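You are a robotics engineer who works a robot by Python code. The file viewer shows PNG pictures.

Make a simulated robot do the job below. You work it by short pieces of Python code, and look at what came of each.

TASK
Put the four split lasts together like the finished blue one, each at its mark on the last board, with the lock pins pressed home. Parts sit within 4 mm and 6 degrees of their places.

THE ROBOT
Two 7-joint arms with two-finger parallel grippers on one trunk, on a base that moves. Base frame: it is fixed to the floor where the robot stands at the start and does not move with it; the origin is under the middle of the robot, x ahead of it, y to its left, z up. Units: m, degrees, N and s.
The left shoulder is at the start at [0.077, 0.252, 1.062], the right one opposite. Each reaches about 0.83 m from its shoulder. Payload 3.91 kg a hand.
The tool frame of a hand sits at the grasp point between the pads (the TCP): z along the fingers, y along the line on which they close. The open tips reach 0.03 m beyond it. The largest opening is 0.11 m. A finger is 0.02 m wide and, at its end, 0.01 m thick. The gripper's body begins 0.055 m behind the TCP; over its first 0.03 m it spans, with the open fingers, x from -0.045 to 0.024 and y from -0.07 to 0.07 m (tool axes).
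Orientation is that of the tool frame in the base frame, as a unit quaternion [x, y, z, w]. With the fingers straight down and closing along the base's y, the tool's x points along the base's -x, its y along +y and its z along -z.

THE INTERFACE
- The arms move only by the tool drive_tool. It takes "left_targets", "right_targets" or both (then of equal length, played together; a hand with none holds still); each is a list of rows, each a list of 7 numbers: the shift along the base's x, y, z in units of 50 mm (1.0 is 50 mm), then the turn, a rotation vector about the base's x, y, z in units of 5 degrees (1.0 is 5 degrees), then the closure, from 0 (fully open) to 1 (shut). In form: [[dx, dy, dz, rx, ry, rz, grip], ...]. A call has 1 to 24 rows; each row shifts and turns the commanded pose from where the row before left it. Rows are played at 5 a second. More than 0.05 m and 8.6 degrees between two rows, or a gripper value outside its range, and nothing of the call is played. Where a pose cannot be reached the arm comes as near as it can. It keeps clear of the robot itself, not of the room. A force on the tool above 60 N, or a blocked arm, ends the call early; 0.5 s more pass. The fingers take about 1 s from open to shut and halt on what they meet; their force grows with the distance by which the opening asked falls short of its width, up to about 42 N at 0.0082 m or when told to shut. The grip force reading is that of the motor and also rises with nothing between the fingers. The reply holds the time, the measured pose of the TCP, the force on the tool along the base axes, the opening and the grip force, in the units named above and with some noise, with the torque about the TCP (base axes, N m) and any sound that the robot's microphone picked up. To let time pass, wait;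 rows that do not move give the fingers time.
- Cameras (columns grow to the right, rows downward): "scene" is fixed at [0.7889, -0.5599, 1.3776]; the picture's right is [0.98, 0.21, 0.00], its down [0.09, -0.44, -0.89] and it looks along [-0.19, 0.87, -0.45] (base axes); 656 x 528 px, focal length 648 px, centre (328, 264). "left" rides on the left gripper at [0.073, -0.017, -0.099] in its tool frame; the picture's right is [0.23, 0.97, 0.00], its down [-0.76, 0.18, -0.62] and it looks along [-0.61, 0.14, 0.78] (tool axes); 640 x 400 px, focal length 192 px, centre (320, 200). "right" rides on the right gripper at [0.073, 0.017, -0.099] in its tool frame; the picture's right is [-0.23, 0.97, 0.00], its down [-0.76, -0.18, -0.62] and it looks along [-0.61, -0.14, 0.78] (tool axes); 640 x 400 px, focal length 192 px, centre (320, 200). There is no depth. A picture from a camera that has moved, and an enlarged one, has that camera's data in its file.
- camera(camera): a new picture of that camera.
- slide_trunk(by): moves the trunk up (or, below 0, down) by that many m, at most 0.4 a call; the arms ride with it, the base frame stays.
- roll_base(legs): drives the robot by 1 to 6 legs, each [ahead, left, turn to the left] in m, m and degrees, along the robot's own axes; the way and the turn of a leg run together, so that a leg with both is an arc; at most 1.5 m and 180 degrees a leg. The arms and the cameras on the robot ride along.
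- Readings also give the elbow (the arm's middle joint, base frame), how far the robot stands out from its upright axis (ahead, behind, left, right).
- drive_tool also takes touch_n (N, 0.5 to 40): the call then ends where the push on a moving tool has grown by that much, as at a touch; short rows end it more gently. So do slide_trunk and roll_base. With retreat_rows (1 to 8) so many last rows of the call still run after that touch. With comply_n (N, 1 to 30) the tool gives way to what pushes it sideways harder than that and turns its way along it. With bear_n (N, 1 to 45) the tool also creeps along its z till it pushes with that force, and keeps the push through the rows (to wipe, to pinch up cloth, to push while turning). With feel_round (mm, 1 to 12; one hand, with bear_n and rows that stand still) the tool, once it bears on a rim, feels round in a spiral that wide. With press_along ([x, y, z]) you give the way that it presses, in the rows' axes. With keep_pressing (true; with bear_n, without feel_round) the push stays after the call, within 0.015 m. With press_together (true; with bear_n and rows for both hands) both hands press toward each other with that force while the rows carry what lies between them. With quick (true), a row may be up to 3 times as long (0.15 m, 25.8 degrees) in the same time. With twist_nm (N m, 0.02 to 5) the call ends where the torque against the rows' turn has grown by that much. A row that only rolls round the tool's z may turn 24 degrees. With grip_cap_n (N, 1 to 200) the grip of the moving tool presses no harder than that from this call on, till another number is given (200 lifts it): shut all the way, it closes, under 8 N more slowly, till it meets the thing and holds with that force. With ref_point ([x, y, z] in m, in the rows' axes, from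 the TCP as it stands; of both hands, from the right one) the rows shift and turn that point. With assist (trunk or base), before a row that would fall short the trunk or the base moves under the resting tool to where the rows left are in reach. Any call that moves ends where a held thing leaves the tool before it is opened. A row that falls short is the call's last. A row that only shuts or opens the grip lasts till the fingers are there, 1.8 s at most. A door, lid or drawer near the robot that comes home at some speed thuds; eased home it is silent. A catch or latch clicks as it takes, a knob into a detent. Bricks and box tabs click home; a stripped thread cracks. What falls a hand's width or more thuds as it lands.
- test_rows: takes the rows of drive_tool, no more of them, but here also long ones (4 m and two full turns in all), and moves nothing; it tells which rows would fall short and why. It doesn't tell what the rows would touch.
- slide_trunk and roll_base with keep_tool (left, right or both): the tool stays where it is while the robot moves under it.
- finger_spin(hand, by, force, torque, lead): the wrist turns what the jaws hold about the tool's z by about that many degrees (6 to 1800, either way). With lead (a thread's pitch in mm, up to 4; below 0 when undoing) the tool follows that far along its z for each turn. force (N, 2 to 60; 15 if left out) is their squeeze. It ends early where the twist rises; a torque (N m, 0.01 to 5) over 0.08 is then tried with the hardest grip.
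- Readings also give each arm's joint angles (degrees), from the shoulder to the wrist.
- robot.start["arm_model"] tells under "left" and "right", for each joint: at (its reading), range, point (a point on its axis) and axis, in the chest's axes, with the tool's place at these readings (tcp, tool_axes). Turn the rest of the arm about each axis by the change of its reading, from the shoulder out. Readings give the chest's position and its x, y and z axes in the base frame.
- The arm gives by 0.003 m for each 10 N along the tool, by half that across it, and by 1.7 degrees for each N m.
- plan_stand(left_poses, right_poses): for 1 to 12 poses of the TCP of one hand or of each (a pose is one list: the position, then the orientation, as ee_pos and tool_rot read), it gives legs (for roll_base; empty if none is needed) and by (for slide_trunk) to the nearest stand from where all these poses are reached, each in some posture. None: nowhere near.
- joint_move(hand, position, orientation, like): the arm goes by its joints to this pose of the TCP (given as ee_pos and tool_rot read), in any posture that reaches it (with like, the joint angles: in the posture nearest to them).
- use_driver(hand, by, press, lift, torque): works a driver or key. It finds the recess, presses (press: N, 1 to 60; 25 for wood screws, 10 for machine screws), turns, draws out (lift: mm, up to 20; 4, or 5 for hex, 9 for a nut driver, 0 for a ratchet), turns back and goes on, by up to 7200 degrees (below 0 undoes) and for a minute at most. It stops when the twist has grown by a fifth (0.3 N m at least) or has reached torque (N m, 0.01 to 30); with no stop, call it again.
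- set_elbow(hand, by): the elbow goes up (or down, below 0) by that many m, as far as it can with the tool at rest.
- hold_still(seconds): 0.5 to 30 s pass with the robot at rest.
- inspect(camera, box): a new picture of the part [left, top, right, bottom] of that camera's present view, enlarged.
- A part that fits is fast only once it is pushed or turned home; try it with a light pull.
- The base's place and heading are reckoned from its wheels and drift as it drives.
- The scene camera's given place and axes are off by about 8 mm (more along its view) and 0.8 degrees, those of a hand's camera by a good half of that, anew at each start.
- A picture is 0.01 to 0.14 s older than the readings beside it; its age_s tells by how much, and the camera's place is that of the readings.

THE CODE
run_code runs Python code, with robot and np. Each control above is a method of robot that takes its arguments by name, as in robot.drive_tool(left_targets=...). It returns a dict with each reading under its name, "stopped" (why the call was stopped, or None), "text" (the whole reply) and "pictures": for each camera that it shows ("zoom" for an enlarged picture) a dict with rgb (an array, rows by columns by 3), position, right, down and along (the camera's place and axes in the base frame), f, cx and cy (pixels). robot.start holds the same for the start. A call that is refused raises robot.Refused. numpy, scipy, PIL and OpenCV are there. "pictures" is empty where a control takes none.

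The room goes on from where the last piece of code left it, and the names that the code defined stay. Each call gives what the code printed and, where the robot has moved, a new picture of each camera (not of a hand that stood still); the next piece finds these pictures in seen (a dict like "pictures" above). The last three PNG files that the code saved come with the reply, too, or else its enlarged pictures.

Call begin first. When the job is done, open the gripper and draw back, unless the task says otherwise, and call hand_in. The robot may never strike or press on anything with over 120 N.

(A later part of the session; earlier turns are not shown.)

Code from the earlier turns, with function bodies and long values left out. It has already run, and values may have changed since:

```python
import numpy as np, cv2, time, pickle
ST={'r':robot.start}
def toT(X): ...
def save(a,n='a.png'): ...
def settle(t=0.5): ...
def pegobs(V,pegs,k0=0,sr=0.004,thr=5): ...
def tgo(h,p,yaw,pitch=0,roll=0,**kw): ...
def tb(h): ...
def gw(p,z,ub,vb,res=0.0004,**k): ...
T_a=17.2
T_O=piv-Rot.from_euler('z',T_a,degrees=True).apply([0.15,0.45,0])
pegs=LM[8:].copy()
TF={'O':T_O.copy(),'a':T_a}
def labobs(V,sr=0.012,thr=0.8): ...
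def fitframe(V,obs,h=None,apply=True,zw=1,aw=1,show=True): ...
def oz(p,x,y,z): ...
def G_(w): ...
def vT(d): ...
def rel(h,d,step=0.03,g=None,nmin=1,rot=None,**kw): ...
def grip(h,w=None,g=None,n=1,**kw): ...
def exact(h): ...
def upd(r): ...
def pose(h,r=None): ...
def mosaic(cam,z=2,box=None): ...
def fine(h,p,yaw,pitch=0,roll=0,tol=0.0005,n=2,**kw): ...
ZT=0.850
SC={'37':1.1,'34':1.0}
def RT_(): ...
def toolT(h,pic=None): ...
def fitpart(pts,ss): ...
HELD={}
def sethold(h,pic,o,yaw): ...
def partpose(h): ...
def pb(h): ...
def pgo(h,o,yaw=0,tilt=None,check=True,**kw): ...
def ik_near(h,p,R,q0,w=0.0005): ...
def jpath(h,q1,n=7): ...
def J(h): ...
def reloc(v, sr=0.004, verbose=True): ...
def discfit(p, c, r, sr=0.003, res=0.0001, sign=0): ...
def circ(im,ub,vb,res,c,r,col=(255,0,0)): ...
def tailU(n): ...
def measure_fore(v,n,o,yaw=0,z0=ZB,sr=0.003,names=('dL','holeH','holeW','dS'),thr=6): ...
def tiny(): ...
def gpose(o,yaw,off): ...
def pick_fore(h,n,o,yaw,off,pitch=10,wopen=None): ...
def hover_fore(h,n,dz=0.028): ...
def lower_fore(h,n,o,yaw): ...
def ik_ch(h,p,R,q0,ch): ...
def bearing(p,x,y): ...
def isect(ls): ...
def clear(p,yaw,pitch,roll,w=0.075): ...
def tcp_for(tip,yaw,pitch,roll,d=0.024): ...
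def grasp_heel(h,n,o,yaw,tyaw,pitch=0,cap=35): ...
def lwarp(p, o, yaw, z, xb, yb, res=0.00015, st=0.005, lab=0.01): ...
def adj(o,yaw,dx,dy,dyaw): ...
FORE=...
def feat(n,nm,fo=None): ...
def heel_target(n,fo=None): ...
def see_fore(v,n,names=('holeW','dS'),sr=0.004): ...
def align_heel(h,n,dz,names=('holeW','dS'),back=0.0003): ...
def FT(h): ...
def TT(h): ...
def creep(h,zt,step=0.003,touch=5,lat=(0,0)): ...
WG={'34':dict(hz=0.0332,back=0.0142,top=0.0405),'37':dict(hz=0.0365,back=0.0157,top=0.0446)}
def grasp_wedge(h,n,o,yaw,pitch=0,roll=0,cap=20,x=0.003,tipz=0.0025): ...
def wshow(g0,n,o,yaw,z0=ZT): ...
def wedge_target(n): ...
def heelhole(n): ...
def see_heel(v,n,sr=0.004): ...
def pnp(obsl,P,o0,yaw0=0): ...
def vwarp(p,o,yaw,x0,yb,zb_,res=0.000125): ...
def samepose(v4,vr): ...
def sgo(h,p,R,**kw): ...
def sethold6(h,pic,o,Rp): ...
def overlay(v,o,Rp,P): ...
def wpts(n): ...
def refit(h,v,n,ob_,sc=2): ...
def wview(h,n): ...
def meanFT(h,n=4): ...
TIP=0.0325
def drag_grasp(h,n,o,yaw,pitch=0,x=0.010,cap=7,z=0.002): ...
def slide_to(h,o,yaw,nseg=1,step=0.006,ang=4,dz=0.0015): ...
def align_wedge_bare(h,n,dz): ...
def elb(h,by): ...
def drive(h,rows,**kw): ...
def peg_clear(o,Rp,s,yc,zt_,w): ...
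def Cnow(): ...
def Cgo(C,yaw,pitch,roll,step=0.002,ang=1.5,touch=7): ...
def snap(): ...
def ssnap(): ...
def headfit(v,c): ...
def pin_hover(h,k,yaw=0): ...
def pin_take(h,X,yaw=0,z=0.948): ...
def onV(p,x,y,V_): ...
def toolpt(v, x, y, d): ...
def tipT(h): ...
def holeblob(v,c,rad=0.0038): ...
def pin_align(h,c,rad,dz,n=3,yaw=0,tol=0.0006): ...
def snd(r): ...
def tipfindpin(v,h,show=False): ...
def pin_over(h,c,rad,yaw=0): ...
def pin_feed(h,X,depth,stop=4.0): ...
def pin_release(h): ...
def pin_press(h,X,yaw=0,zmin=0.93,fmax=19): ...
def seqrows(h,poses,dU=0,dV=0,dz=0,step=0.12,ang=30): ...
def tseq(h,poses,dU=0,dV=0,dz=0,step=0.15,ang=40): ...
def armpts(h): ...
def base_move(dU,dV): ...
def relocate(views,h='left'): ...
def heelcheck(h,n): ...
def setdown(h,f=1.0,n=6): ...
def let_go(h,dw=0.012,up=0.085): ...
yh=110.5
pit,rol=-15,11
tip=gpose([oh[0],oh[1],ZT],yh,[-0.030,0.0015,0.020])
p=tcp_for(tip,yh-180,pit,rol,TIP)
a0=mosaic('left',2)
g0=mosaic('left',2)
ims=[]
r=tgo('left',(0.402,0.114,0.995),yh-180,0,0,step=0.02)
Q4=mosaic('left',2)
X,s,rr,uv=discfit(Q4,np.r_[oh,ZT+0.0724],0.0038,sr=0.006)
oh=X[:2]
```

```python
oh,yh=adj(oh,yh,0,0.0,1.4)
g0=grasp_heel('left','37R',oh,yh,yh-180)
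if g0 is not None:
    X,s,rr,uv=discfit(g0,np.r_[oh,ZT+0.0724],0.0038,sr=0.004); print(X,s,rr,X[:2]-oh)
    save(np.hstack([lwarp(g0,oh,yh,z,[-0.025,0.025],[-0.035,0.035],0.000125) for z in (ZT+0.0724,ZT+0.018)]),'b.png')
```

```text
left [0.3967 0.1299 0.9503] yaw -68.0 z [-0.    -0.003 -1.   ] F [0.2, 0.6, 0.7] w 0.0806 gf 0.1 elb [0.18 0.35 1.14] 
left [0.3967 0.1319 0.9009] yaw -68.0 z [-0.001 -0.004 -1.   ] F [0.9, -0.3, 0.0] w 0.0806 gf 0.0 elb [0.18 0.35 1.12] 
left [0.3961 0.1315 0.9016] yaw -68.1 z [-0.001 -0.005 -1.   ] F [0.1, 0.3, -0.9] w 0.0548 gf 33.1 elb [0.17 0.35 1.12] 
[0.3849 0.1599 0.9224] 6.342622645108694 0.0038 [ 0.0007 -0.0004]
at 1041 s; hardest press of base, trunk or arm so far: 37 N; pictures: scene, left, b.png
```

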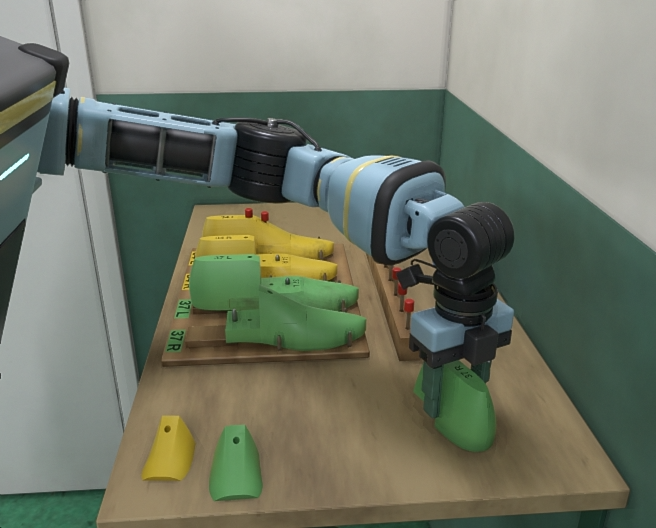

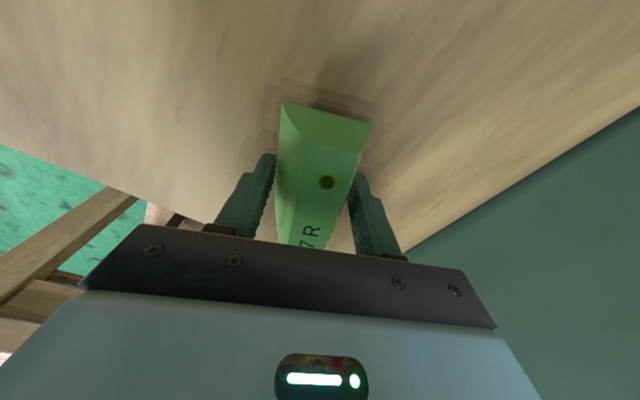

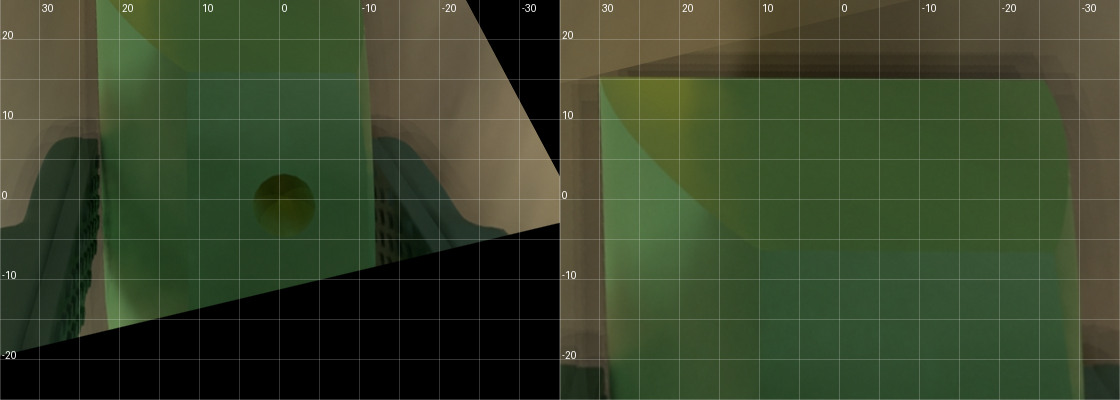

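```python
o2,y2=adj(oh,yh,-0.0001,-0.00045,-0.36); sethold('left',g0,[o2[0],o2[1],ZT],y2); HELD['leftpic']=g0
heelcheck('left','37R')
r=rel('left',[0,0,0.02],step=0.005,touch_n=6); settle(); pb('left'); g1=heelcheck('left','37R')
r=rel('left',[0,0,0.135],step=0.025)
r=tgo('left',(0.30,0.28,1.055),-150,0,step=0.03,ang=6)
for dU,dV in [(-0.10,0),(-0.15,0),(-0.15,-0.04),(-0.19,0)]:
    print(dU,dV,tseq('left',[((0.11,0.317,1.05),-179.9,0,0),((0.11,0.317,0.924),-179.9,0,0),((0.11,0.317,1.03),-179.9,0,0),((0.14,0.07,1.0),-90,-15,0),((0.14,0.07,0.887),-90,-15,0),((0.12,0.15,0.887),-40,-15,0),((0.01,0.18,0.887),0,-15,0),((0.003,0.18,0.95),0,0,0),((0.003,0.18,0.88),0,0,0),((0.003,0.18,1.03),0,0,0),((0.16,0.5065,1.03),0,0,0),((0.16,0.5065,0.93),0,0,0)],dU,dV))
```

```text
tcp in part [-0.031   0.0005  0.0516]
hole px [347.7 730.3] off [-0.5 -0.1 72.4] 6.0
part [0.3853 0.1613 0.8696] ypr [111.59  -0.09  -0.02] F [-0.1, 0.0, -2.4] w 0.0548
hole px [347.7 730.5] off [-0.5 -0.1 72.4] 7.2
left [0.3009 0.2802 1.0554] yaw -150.3 z [ 0.003 -0.006 -1.   ] F [-0.7, 0.4, -2.8] w 0.0548 gf 32.8 elb [0.11 0.52 1.19] 
-0.1 0 ([1, 2, 3, 6, 7, 9, 10, 11, 12, 13, 16, 17], 'every row is in reach')
-0.15 0 ([1, 2, 3, 6, 7, 9, 10, 11, 12, 13, 16, 17], 'every row is in reach')
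-0.15 -0.04 ([1, 2, 3, 6, 7, 9, 10, 11, 12, 13, 16, 17], 'every row is in reach')
-0.19 0 ([1, 2, 3, 6, 7, 9, 10, 11, 12, 13, 16, 17], 'every row is in reach')
at 1048 s; hardest press of base, trunk or arm so far: 37 N; pictures: scene, left, 2037_zoom.png, 2040_zoom.png, 2041_zoom.png
```

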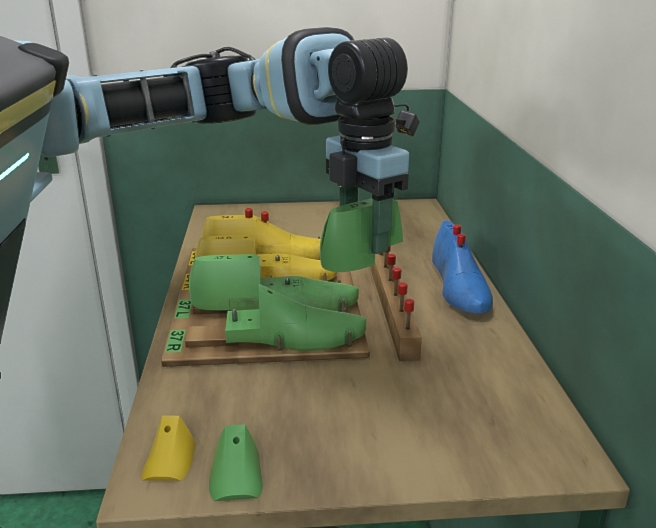

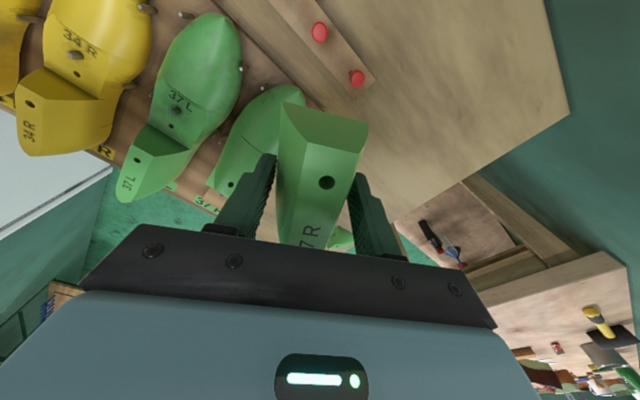

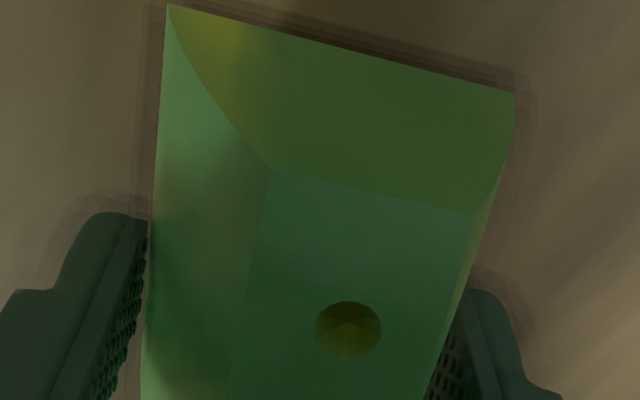

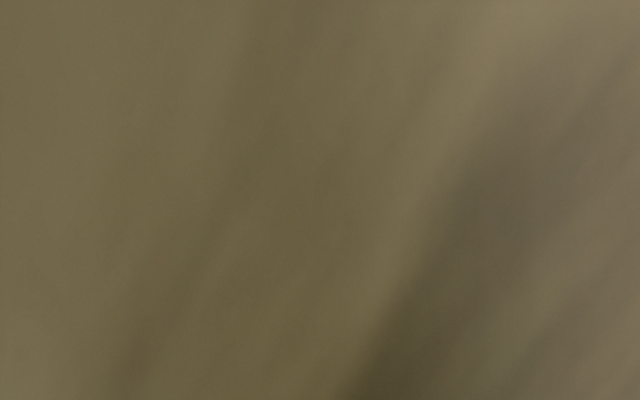

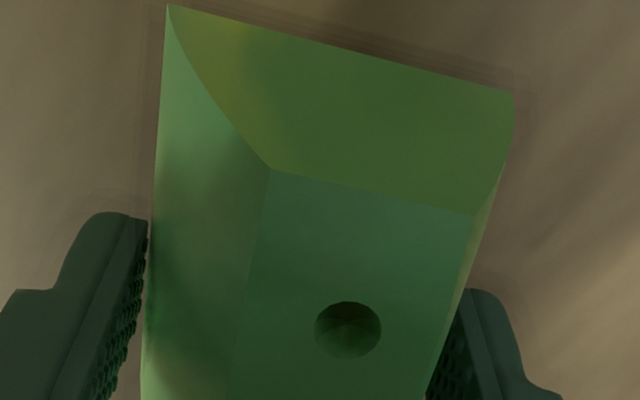

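```python
base_move(-0.15,0); tb('left')
r=tgo('left',(0.085,0.317,1.05),-179.9,0,step=0.025,ang=6); settle(); print(J('left'))
v2=mosaic('left',2); vr=reloc(v2,0.005); save(v2['rgb'],'a.png')
v4=mosaic('left',4,box=[240,0,400,200])
cw=feat('37R','holeW')+[0,0,0.0365]
Xw,st=holeblob(v4,cw+[0.002,0,0]); print('wedge hole',((Xw-cw)*1000).round(1))
dF=see_fore(v4,'37R',('dL','holeH'),sr=0.005); print(dF)
oo=feat('37R','holeH')+dF
save(np.hstack([lwarp(v4,oo,FORE['37R'][1],z,[-0.02,0.045],[-0.035,0.035],0.000125) for z in (oo[2],0.9443)]),'b.png')
```

```text
origin [-0.346  0.05   0.002] 16.1 None [] ['stands out: [0.577, 0.28, 0.541, 0.466]']
left [0.1518 0.2812 1.0543] yaw -150.2 z [ 0.    -0.007 -1.   ] F [-0.3, -0.3, -2.6] w 0.0548 gf 33.3 elb [-0.04  0.51  1.18] 
left [0.0851 0.3163 1.0505] yaw -179.8 z [ 0.005  0.001 -1.   ] F [-0.7, -0.3, -2.7] w 0.0548 gf 33.3 elb [-0.09  0.56  1.17] 
[105.5, 56.9, -73.5, 117.5, 92.3, -101.6, -119.2]
reloc n 3 [-2.  -1.3  0.7] [-0.    0.15  0.05] rms 0.08
   blob [392.2 117.4] [  36   47 1345]
wedge hole [ 3.2  0.6 -0. ]
   dL [3.6 0.4 0. ] 11.9
   holeH [3.4 0.4 0. ] 13.0
[0.0035 0.0004 0.    ]
at 1052 s; hardest press of base, trunk or arm so far: 37 N; pictures: scene, right, left, a.png, b.png
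```

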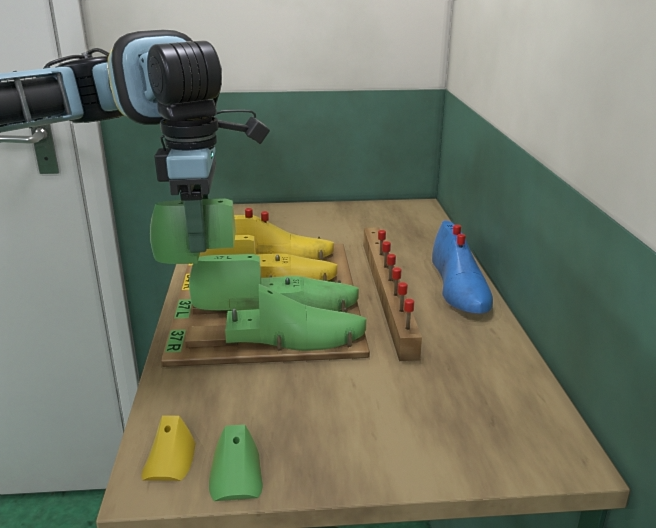

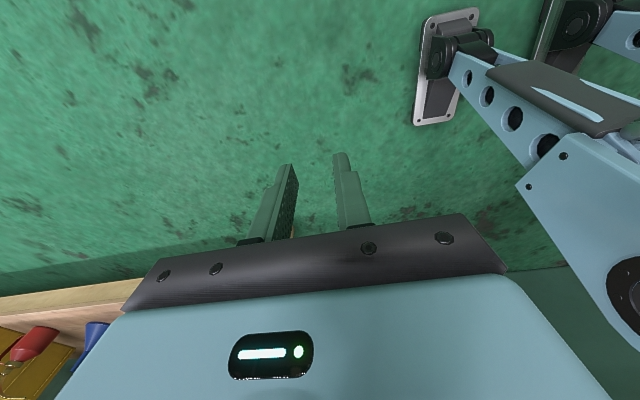

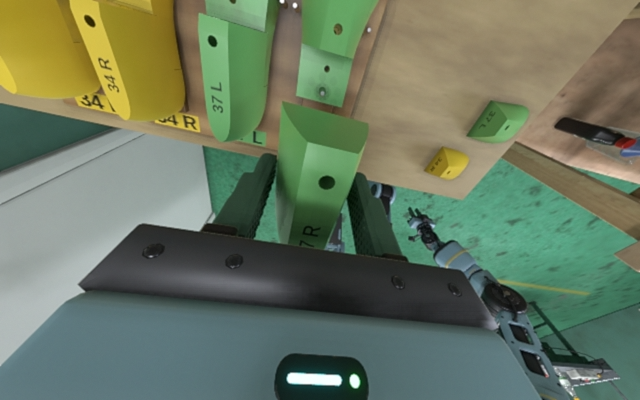

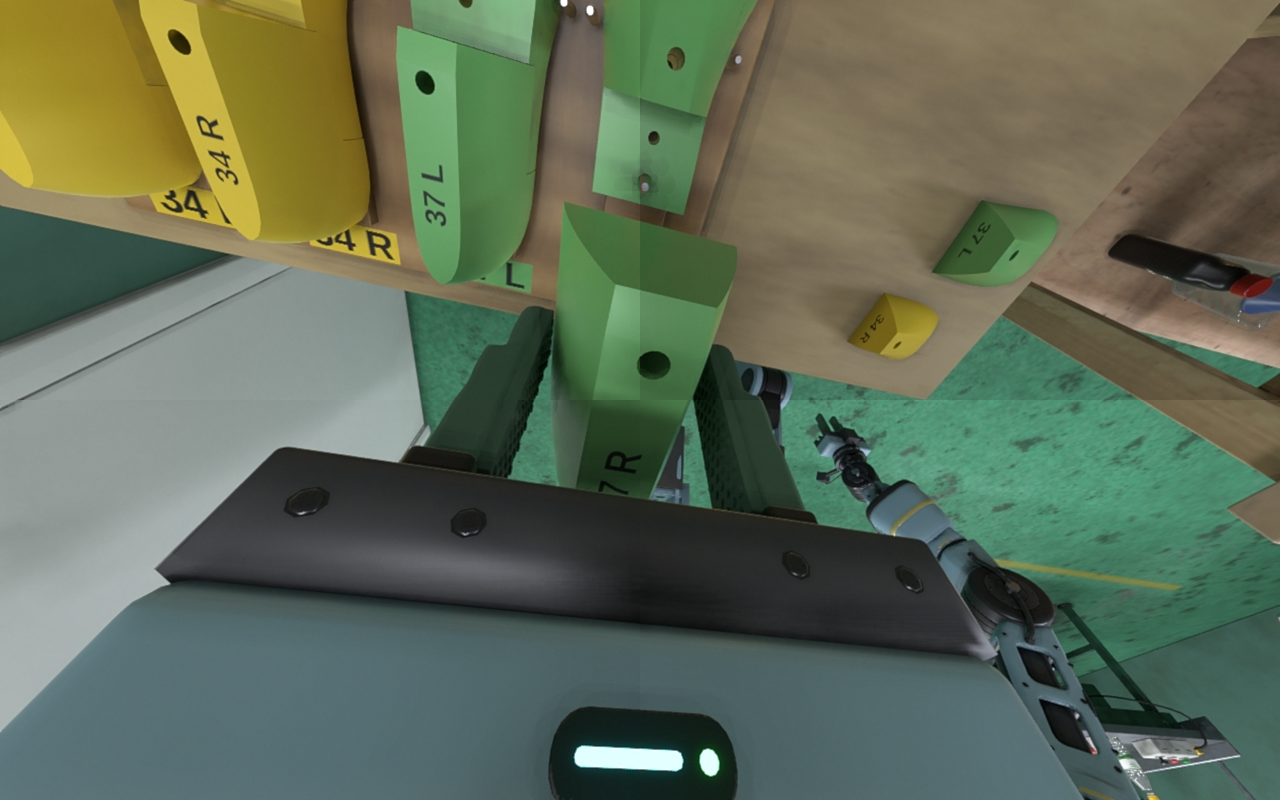

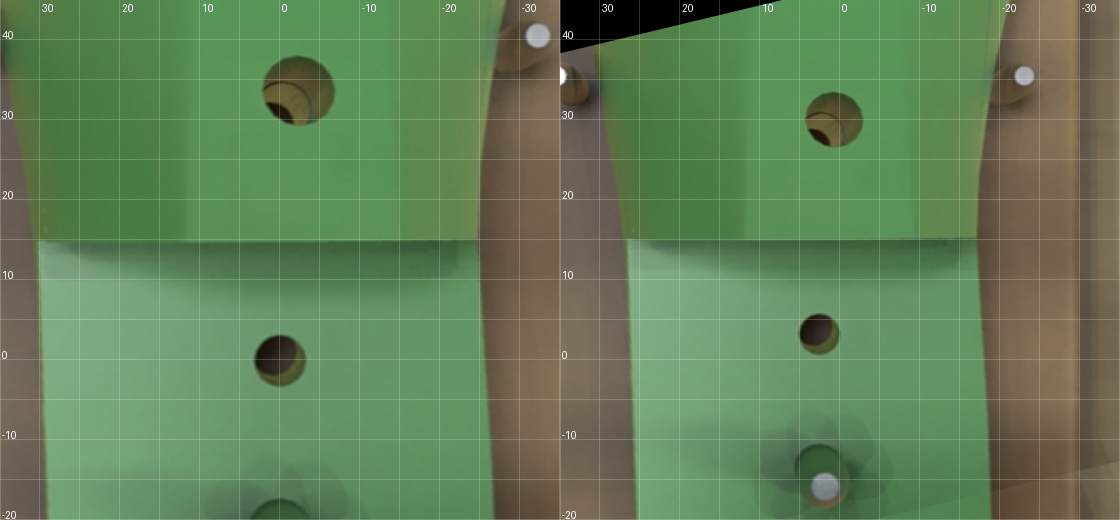

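```python
WOFF=(Xw-cw)-dF; WOFF[2]=0
def heel_err_w(h,n,dz,back):
    v=mosaic(h,4,box=[240,0,400,200]); cw=feat(n,'holeW')+[0,0,WG[n[:2]]['hz']]
    Xw,st=holeblob(v,cw+[0.003,0,0]); d=Xw-cw-WOFF; o,Rp=partpose(h)
    e=heel_target(n)+d+[-back,0,dz]-o; print('  d',(d*1000).round(1),'err',(e*1000).round(1),Rp.as_euler('ZYX',degrees=True).round(2),FT(h)); return e,d,v
yw=FORE['37R'][1]+0.2
r=pgo('left',heel_target('37R')+dF+[-0.006,0,0.11],yw,step=0.015)
r=pgo('left',heel_target('37R')+dF+[-0.006,0,0.062],yw,step=0.008,touch_n=4); settle()
e,d,v=heel_err_w('left','37R',0.040,0.005)
r=rel('left',e,step=0.003,touch_n=3.5); settle()
e,d,v=heel_err_w('left','37R',0.0225,0.004)
r=rel('left',e,step=0.002,touch_n=3.5); settle()
for i in range(4):
    e,d,v=heel_err_w('left','37R',0.0225,0.0013)
    if np.linalg.norm(e[:2])<0.0005 or i==3: break
    r=rel('left',e*[0.8,0.8,1],step=0.001,touch_n=3); settle()
o,Rp=partpose('left'); oo=feat('37R','holeH')+d
save(np.hstack([lwarp(v,oo,FORE['37R'][1],z,[-0.005,0.04],[-0.035,0.035],0.000125) for z in (0.9443,o[2]+0.0724-0.0022)]),'a.png')
sc=robot.inspect(camera='scene',box=[170,255,280,345])['pictures']['zoom']; save(sc['rgb'],'b.png')
```

```text
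part [0.1397 0.3172 0.9837] ypr [ 0.33  0.23 -0.03] F [-1.1, 0.2, -2.1] w 0.0548
part [0.1394 0.3175 0.9362] ypr [ 0.35 -0.29 -0.02] F [0.1, -0.3, -2.4] w 0.0548
   blob [396.1 277.3] [  48   59 2188]
  d [ 3.7  0.7 -0. ] err [  1.6  -0.  -22.2] [ 0.39 -0.31 -0.05] [ 0.1  0.1 -3. ]
   blob [405.6 310.4] [  54   68 2809]
  d [ 3.1  0.8 -0. ] err [  0.5  -0.2 -17.7] [ 0.37 -0.25 -0.04] [ 0.3  0.2 -2.4]
   blob [417.4 332.8] [  62   77 3743]
  d [ 3.   0.7 -0. ] err [ 2.8 -0.1  0.3] [ 0.42 -0.26 -0.08] [ 0.2  0.  -1.8]
   blob [409.8 353.1] [  61   76 3634]
  d [ 3.5  0.5 -0. ] err [ 0.5  0.  -0.1] [ 0.39 -0.33 -0.07] [-0.  -0.4 -2.1]
   blob [410.5 352.9] [  61   76 3637]
  d [ 3.6  0.6 -0. ] err [ 0.6 -0.  -0.1] [ 0.39 -0.33 -0.07] [ 0.5 -0.5 -3.3]
   blob [409.7 359.9] [  61   75 3589]
  d [ 3.5  0.9 -0. ] err [-0.2 -0.3 -0.3] [ 0.37 -0.28 -0.01] [-0.5 -0.1 -2.6]
at 1065 s; hardest press of base, trunk or arm so far: 37 N; pictures: scene, left, a.png, b.png
```

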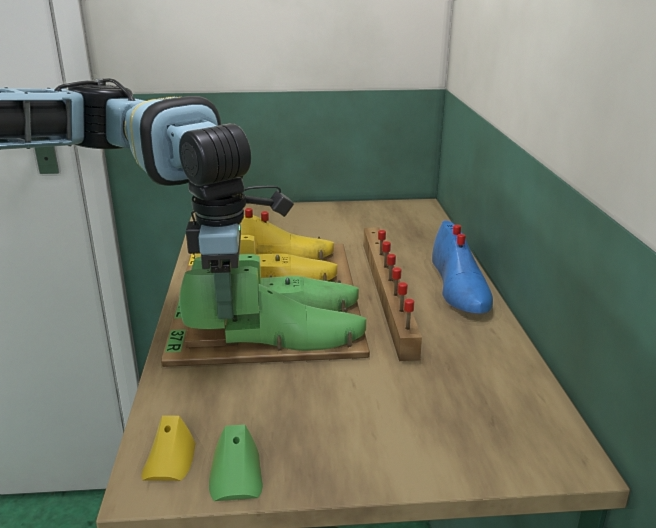

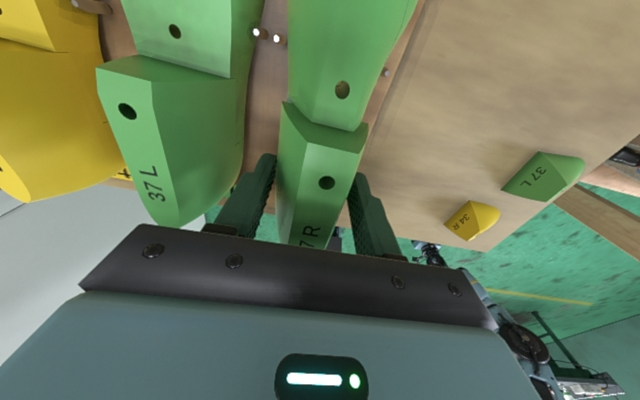

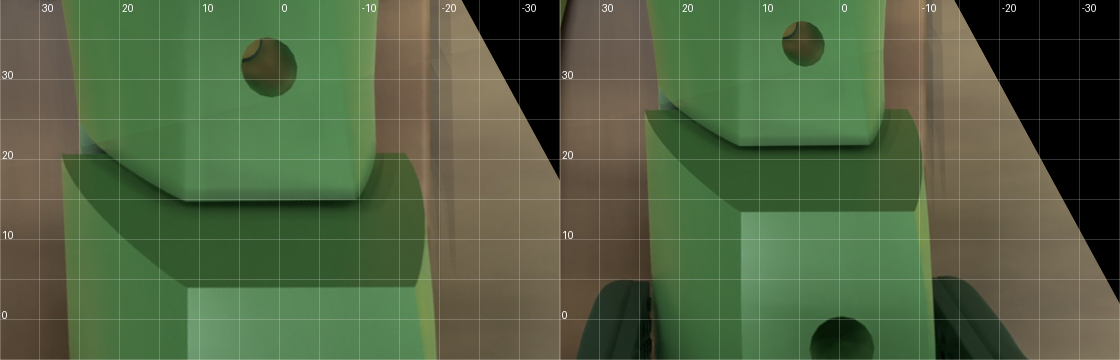

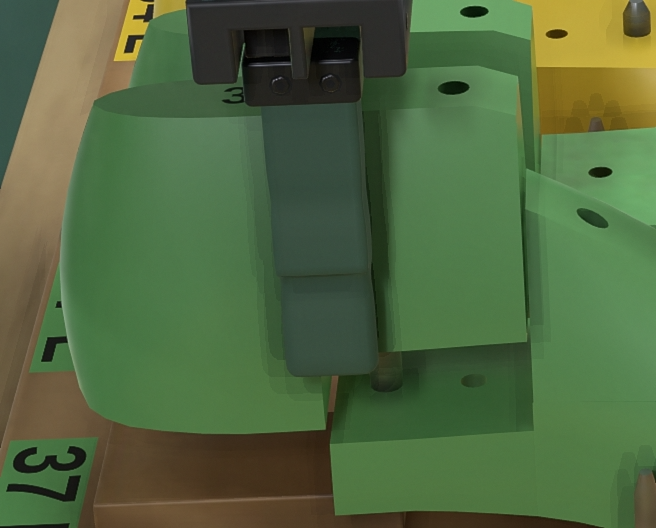

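```python
zt=heel_target('37R')[2]+0.001
ok=creep('left',zt,step=0.003,touch=5,lat=(0,-0.0002)); print(ok)
if ok and FT('left')[2]<0.5: setdown('left',f=0.5)
sc=robot.inspect(camera='scene',box=[170,255,280,345])['pictures']['zoom']; save(sc['rgb'],'b.png')
```

```text
[145.5 317.5 894.2] F [ 0.2 -0.2 -1.9] T [-0.01 -0.01 -0.01]
   [145.2 317.8 891.1] F [-0.4 -1.  -1.9] T [ 0.01 -0.04  0.  ]
   [145.4 318.  887.6] F [-0.3 -0.5 -2.7] T [ 0.04 -0.02  0.03]
   [145.9 317.3 885.1] F [ 1.  -0.5 -2.7] T [ 0.02 -0.03  0.02]
   [145.2 317.5 882.1] F [-0.  -0.1 -3.2] T [0.01 0.03 0.01]
   [144.8 317.4 879. ] F [-0.1 -0.9 -2.7] T [0.02 0.05 0.01]
   [144.9 317.5 876.4] F [ 1.3  0.3 -2.5] T [-0.01 -0.03  0.  ]
   [144.6 316.9 874.9] F [-0.4  0.3 -2.7] T [ 0.03 -0.06 -0.03]
True
   [145.1 317.6 874.4] [ 0.7 -0.4 -2.7] [ 0.   -0.03  0.  ]
   [145.5 317.9 874.3] [-0.3  0.1 -3.6] [ 0.01 -0.04  0.  ]
   [145.5 317.6 874.2] [0.1 0.6 0.1] [-0.03  0.01 -0.01]
   [145.7 317.9 874.1] [0.6 0.3 3.4] [-0.01  0.02  0.02]
at 1076 s; hardest press of base, trunk or arm so far: 37 N; pictures: scene, left, b.png
```

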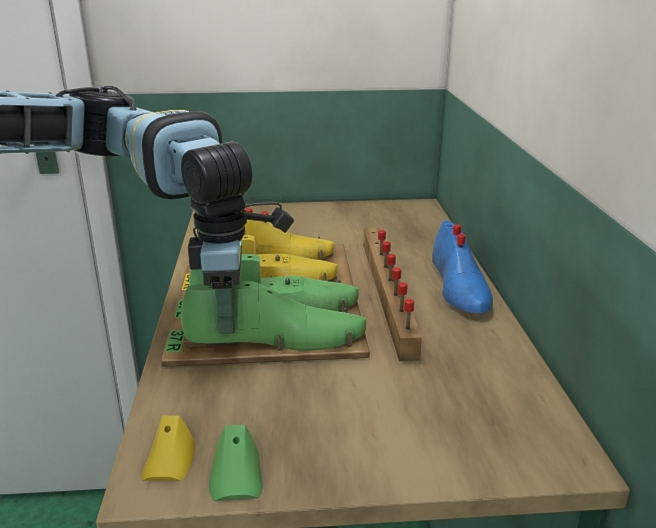

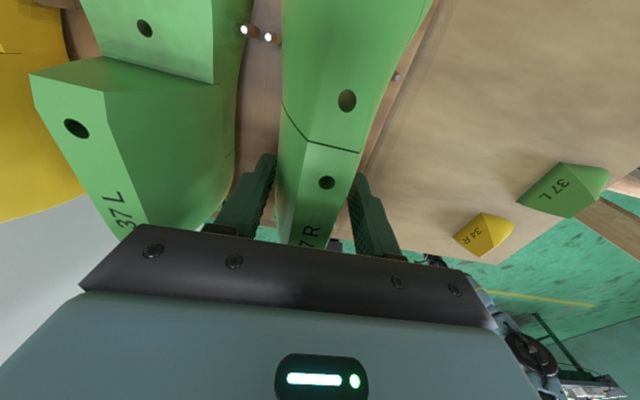

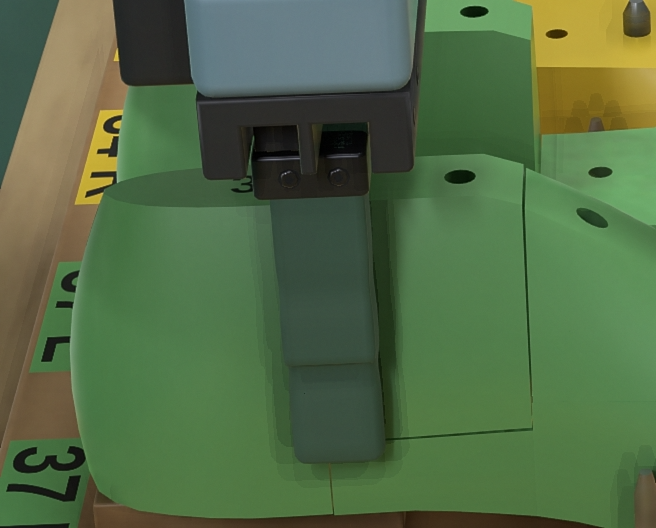

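```python
rel('left',[0,0,0.0006]); let_go('left',up=0.11)
sc=robot.inspect(camera='scene',box=[170,245,380,375])['pictures']['zoom']; save(sc['rgb'],'b.png')
r=tgo('left',(0.14,0.33,1.04),-90,0,step=0.03); grip('left',0.08)
VN=[]
for q,yaw,pit in [((0.15,0.36,1.04),0,12),((0.15,0.47,1.04),0,12),((0.25,0.46,1.02),0,5),((0.24,0.30,1.02),0,5)]:
    r=tgo('left',q,yaw,pit,step=0.04,touch_n=8)
    if r is not None: settle(); VN.append(mosaic('left',2))
for v in VN: v['T']=None
fitframe(VN,labobs(VN,0.006)+pegobs(VN,pegs,8,0.004,8))
fitframe(VN,labobs(VN,0.004)+pegobs(VN,pegs,8,0.003,8))
for v in VN: v['T']=TF
print(T_O,T_a); save(VN[1]['rgb'],'a.png')
```

```text
open [0.1 0.1 0.2]
left [0.1398 0.3297 1.0404] yaw -90.4 z [ 0.001 -0.001 -1.   ] F [0.1, 0.3, 0.3] w 0.067 gf 0.1 elb [-0.07  0.55  1.17] 
left [0.1499 0.3602 1.0401] yaw 0.2 z [-0.206 -0.007 -0.978] F [0.7, 0.2, 0.0] w 0.0798 gf 0.1 elb [-0.06  0.54  1.18] 
left [0.1497 0.4703 1.0404] yaw 0.2 z [-0.207  0.003 -0.978] F [-0.1, 0.3, -0.4] w 0.0798 gf 0.1 elb [-0.1   0.57  1.19] 
left [0.2499 0.4591 1.0194] yaw 0.0 z [-0.096  0.001 -0.995] F [-0.5, 0.3, 0.6] w 0.0798 gf 0.0 elb [-0.04  0.51  1.18] 
left [0.2415 0.3002 1.0197] yaw 0.0 z [-0.088 -0.    -0.996] F [-0.1, 0.7, -0.3] w 0.0798 gf 0.1 elb [-0.    0.46  1.18] 
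n 38 frame mm [ 0.9412  0.4913 -0.4368] deg 0.09 rms 0.63 med 0.37
0 13 [-0.0988 -0.8267] [0.4183 0.3492]
1 10 [ 0.1389 -0.1473] [0.312  0.3857]
2 8 [-0.2407  1.0499] [0.3007 0.3992]
3 7 [0.1901 0.5373] [0.2423 0.3366]
n 40 frame mm [-0.0261 -0.0251  0.0076] deg -0.01 rms 0.63 med 0.36
0 13 [-0.1164 -0.8586] [0.404 0.352]
1 11 [ 0.1202 -0.1664] [0.2895 0.3771]
2 9 [-0.1711  0.9976] [0.3929 0.3932]
3 7 [0.176  0.5179] [0.2475 0.3423]
[ 0.4584 -0.1424 -0.0028] 16.511239914733395
at 1108 s; hardest press of base, trunk or arm so far: 37 N; pictures: scene, left, b.png, a.png
```

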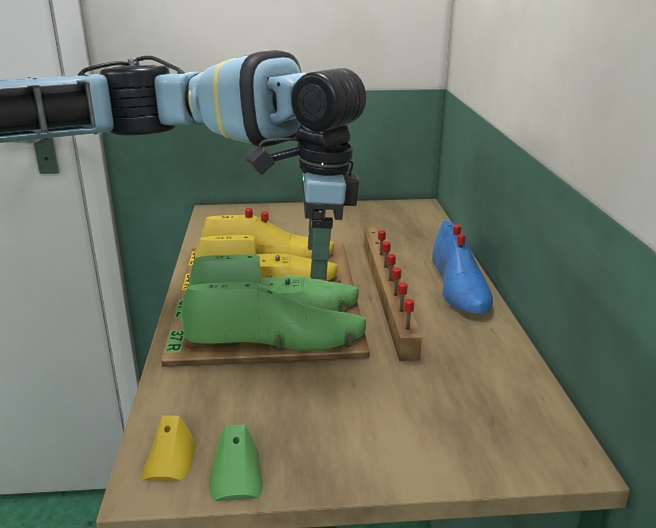

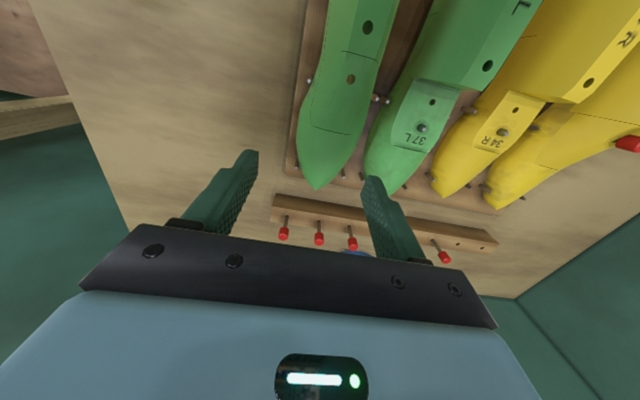

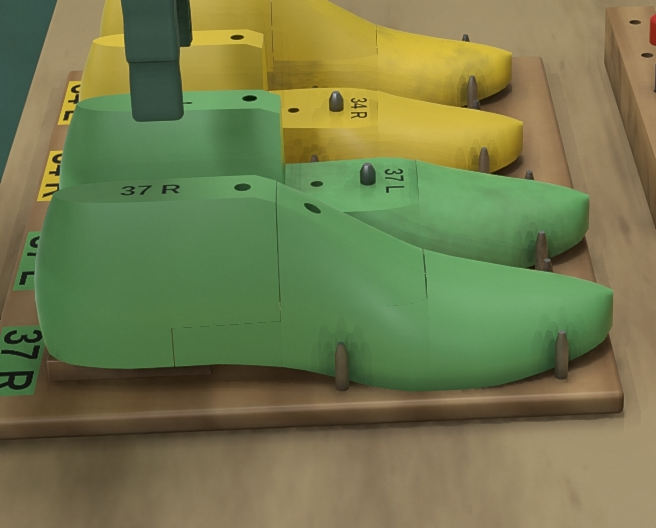

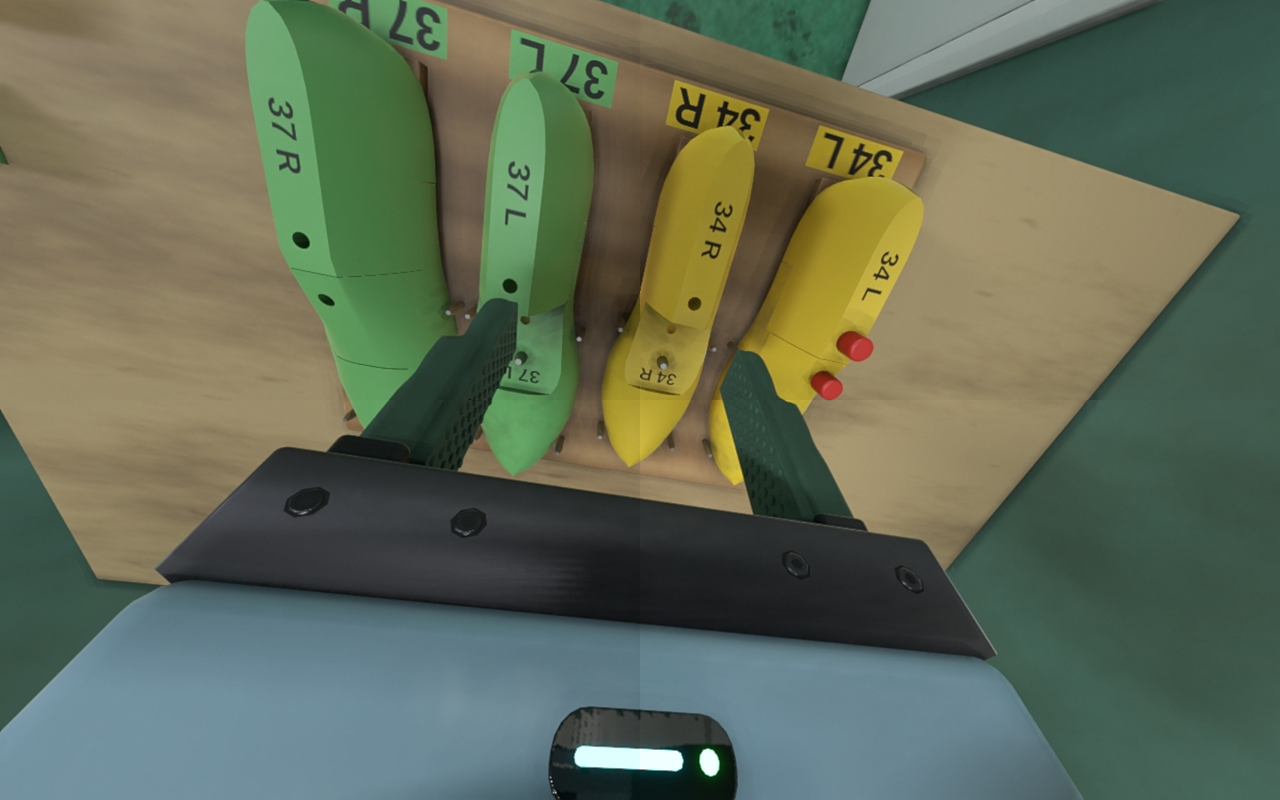

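```python
r=tgo('left',(0.16,0.18,1.03),-50,0,step=0.04)
r=tgo('left',(0.10,0.085,0.975),-95,0,step=0.03); settle(); print(J('left'))
W1=mosaic('left',2); save(W1['rgb'],'a.png')
save(np.hstack([gw(W1,z,[-0.02,0.19],[-0.01,0.14],0.0003) for z in (ZT,ZT+0.035)]),'b.png'); print(SC,wpts('34R'),wpts('37L'))
```

```text
left [0.1594 0.179  1.0307] yaw -50.0 z [-0.002  0.002 -1.   ] F [0.2, 0.7, -0.5] w 0.0798 gf 0.1 elb [0.01 0.45 1.18] 
left [0.1004 0.0855 0.974 ] yaw -94.9 z [-0.002  0.001 -1.   ] F [-0.2, -0.8, -0.1] w 0.0798 gf 0.0 elb [0.03 0.39 1.15] 
[104.8, 20.2, -86.4, 101.6, 84.4, -92.6, -13.4]
{'37': 1.1, '34': 1.0} {'br': array([-0.0142, -0.0216,  0.    ]), 'bl': array([-0.0142,  0.0264,  0.    ]), 'tr': array([-0.0142, -0.0088,  0.0412]), 'tl': array([-0.0142,  0.0108,  0.0412]), 'hole': array([0.   , 0.   , 0.034]), 'fr': array([ 0.045, -0.02 ,  0.   ]), 'fl': array([0.045 , 0.0203, 0.    ])} {'bl': array([-0.0156,  0.0238,  0.    ]), 'br': array([-0.0156, -0.029 ,  0.    ]), 'tl': array([-0.0156,  0.0097,  0.0453]), 'tr': array([-0.0156, -0.0119,  0.0453]), 'hole': array([0.    , 0.    , 0.0374]), 'fl': array([0.0495, 0.022 , 0.    ]), 'fr': array([ 0.0495, -0.0223,  0.    ])}
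at 1112 s; hardest press of base, trunk or arm so far: 37 N; pictures: scene, left, a.png, b.png
```

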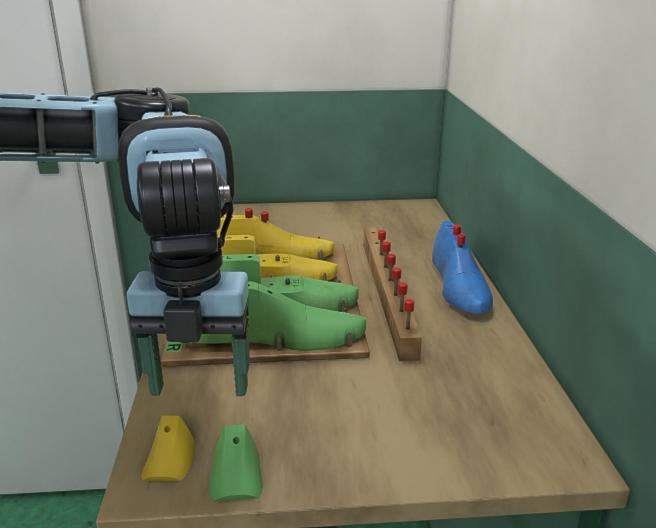

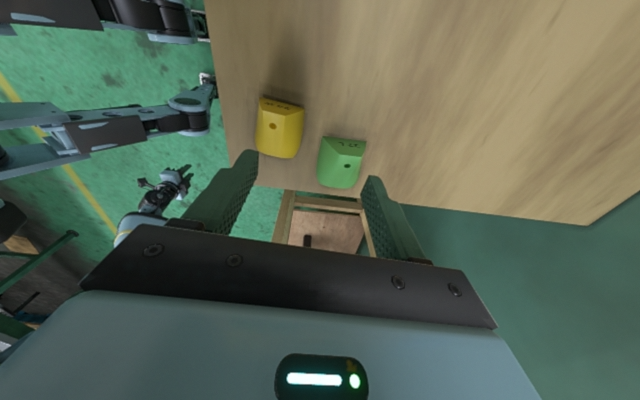

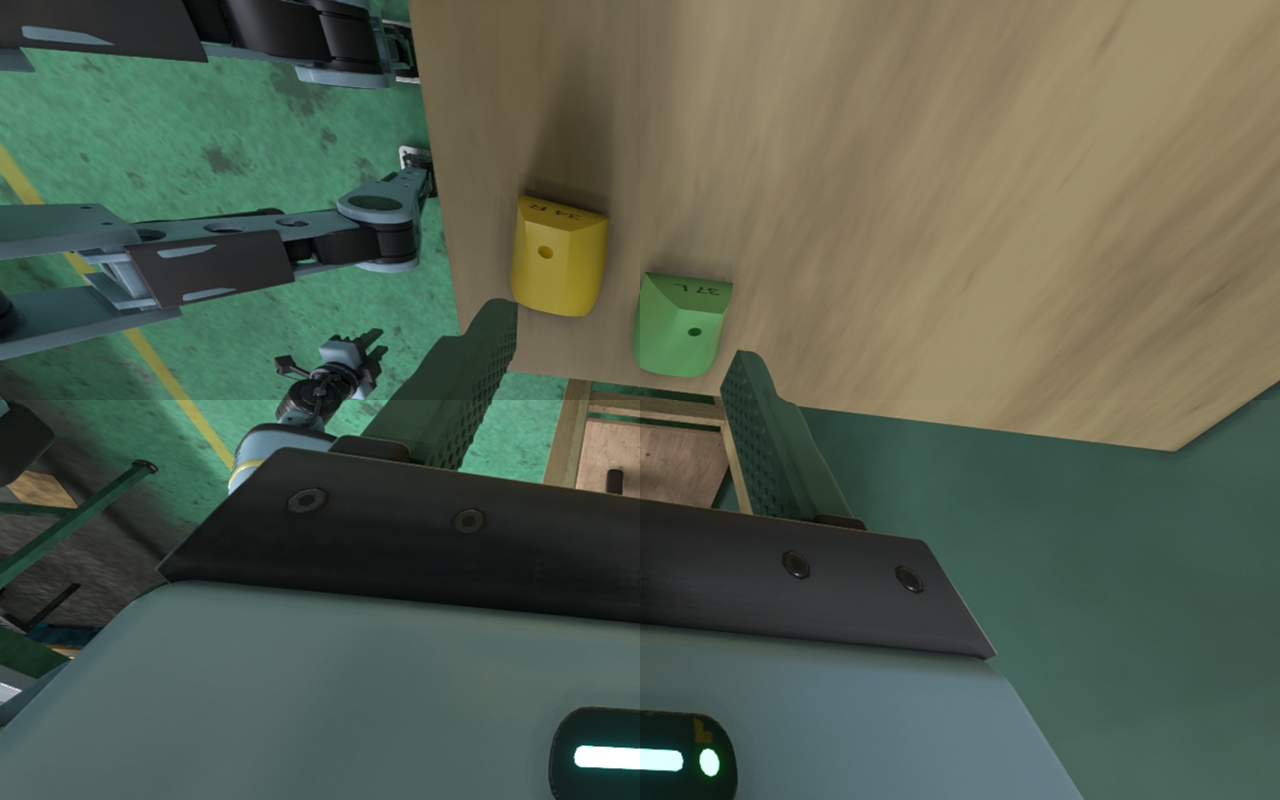

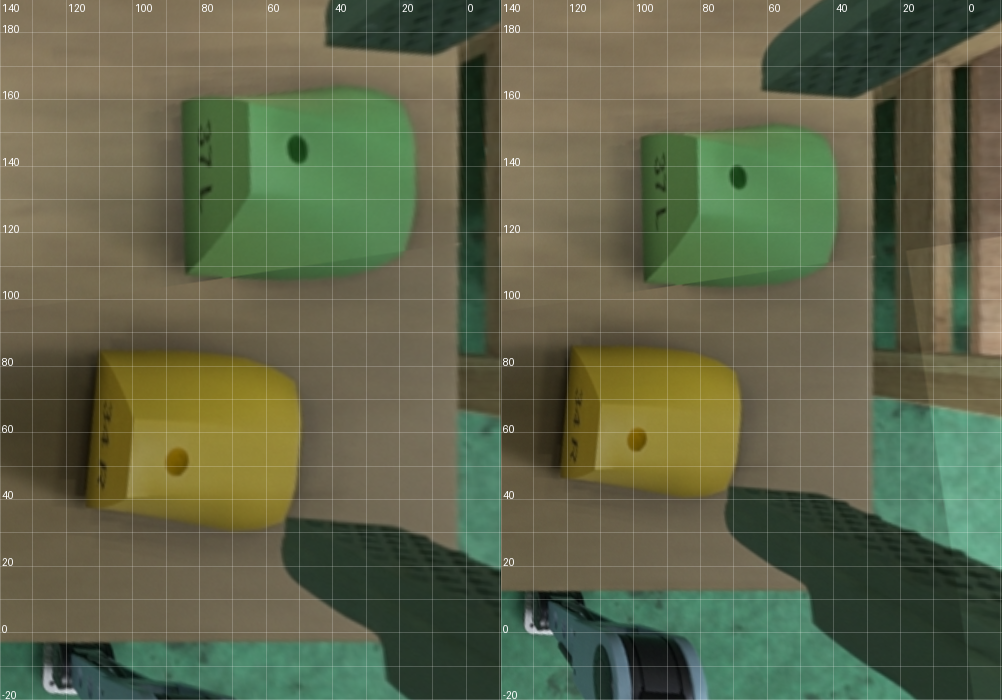

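```python
r=tgo('left',(0.025,0.18,0.96),0,0,step=0.03); grip('left',0.05)
r=tgo('left',(0.025,0.18,0.890),0,0,step=0.01,touch_n=4)
for i in range(12):
    r=rel('left',[0,0,-0.0012],step=0.0006,touch_n=3); settle(); z=toT(pose('left')[0])[2]; print(round(z,4),FT('left'))
    if FT('left')[2]>2.5: break
zt_tab=z
r=rel('left',[0,0,0.07],step=0.02); grip('left',0.063)
ow=np.array([0.0575,0.0985]); yw=-94.9
r=tgo('left',(0.058,0.10,0.96),yw,-15,step=0.03); settle()
v=mosaic('left',4,box=[240,50,400,250]); wshow(v,'34R',ow,yw); print(ST['r']['left_gripper_width'])
```

```text
left [0.0245 0.1798 0.9605] yaw -0.1 z [ 0.005 -0.002 -1.   ] F [0.0, -0.7, 0.1] w 0.0798 gf 0.0 elb [-0.02  0.48  1.13] 
left [0.0258 0.1795 0.8893] yaw -0.0 z [-0.003  0.004 -1.   ] F [0.6, 0.3, 0.4] w 0.0496 gf 0.1 elb [-0.03  0.48  1.1 ] 
0.8887 [ 0.2 -0.9 -1. ]
0.8875 [-0.9  1.2 -0.4]
0.8856 [ 0.   0.  -0.2]
0.8848 [-0.4  0.4 -0.4]
0.8832 [ 0.9  0.1 -0.2]
0.8831 [-0.6  0.4  0.7]
STOPPED stopped in row 2 (left hand): the force on the tool changed by as much as w
0.8833 [-0.9  1.2 -0.4]
0.8833 [-0.1  0.4  2.2]
STOPPED stopped in row 2 (left hand): the force on the tool changed by as much as w
0.8834 [-0.1  0.3  0.3]
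0.883 [0.  0.7 2.5]
STOPPED stopped in row 2 (left hand): the force on the tool changed by as much as w
0.8834 [-0.9 -1.  -0.5]
STOPPED stopped in row 2 (left hand): the force on the tool changed by as much as w
0.8834 [ 0.6 -0.2 -0.1]
left [0.057  0.1004 0.9608] yaw -95.1 z [-0.021 -0.259 -0.966] F [-0.1, -0.5, 0.5] w 0.0628 gf 0.2 elb [-0.    0.45  1.13] 
0.0628
at 1140 s; hardest press of base, trunk or arm so far: 37 N; pictures: scene, left, a.png
```

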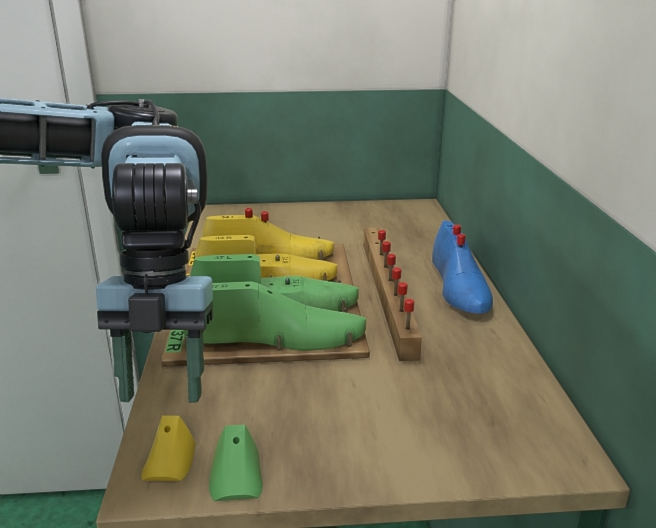

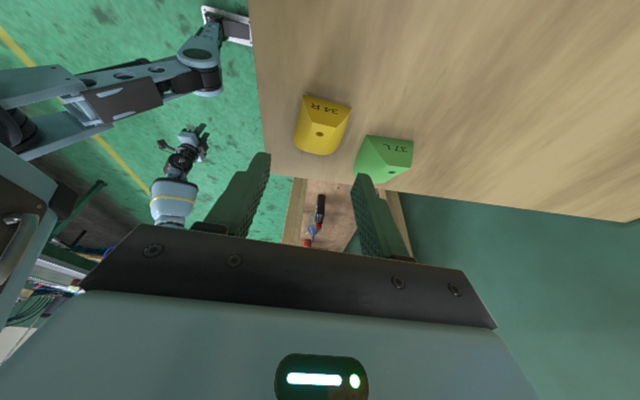

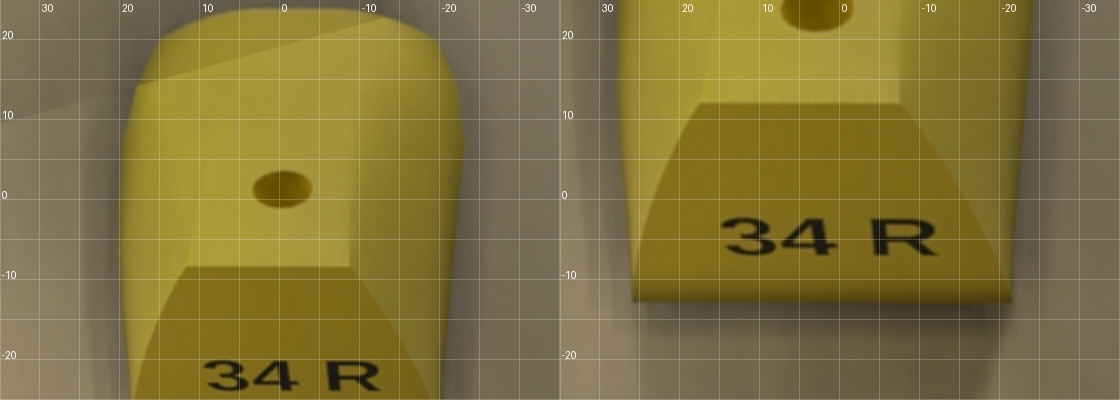

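```python
ow,yw=adj(ow,yw,0.0007,-0.0003,-0.2)
g0=drag_grasp('left','34R',ow,yw,pitch=-15,z=0.003)
if g0 is not None:
    ims=[g0['rgb']]
    for o_,y_,ns in [((0.052,0.135),-90,1),((0.045,0.150),-45,1),((0.040,0.160),0,1),((0.018,0.160),0,1)]:
        ok=slide_to('left',o_,y_,ns,dz=0.0012)
        v=mosaic('left',4,box=[240,50,400,250]); ims.append(v['rgb'])
        if not ok: break
    save(np.hstack([cv2.resize(i[150:700],(256,220)) for i in ims]),'b.png')
    o,Rp=partpose('left'); print(o)
    save(np.hstack([gw(v,z,[-0.02,0.04],[0.125,0.195],0.000125) for z in (ZT+0.0008,ZT+0.035)]),'a.png')
```

```text
left [0.0604 0.096  0.928 ] yaw -95.0 z [-0.021 -0.256 -0.966] F [0.4, 0.2, -0.4] w 0.0628 gf 0.1 elb [-0.    0.44  1.11] 
left [0.0599 0.0964 0.8866] yaw -95.4 z [-0.025 -0.254 -0.967] F [-0.3, -0.3, 0.9] w 0.0469 gf 9.5 elb [-0.01  0.44  1.09] 
tcp in part [0.0018 0.0027 0.0371]
part [0.0527 0.1358 0.8507] ypr [-90.17  -0.17   0.14] F [0.5, 0.3, 0.0] w 0.0469
part [0.0471 0.15   0.852 ] ypr [-44.77  -0.14   0.16] F [-0.4, 1.0, -0.6] w 0.0469
part [0.0403 0.1602 0.8503] ypr [ 0.01 -0.15 -0.1 ] F [0.5, -0.3, -0.4] w 0.0469
part [0.0188 0.1604 0.8515] ypr [-0.06  0.19 -0.07] F [0.7, 0.6, -0.1] w 0.0469
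[0.0183 0.1605 0.8518]
at 1157 s; hardest press of base, trunk or arm so far: 37 N; pictures: scene, left, b.png, a.png
```

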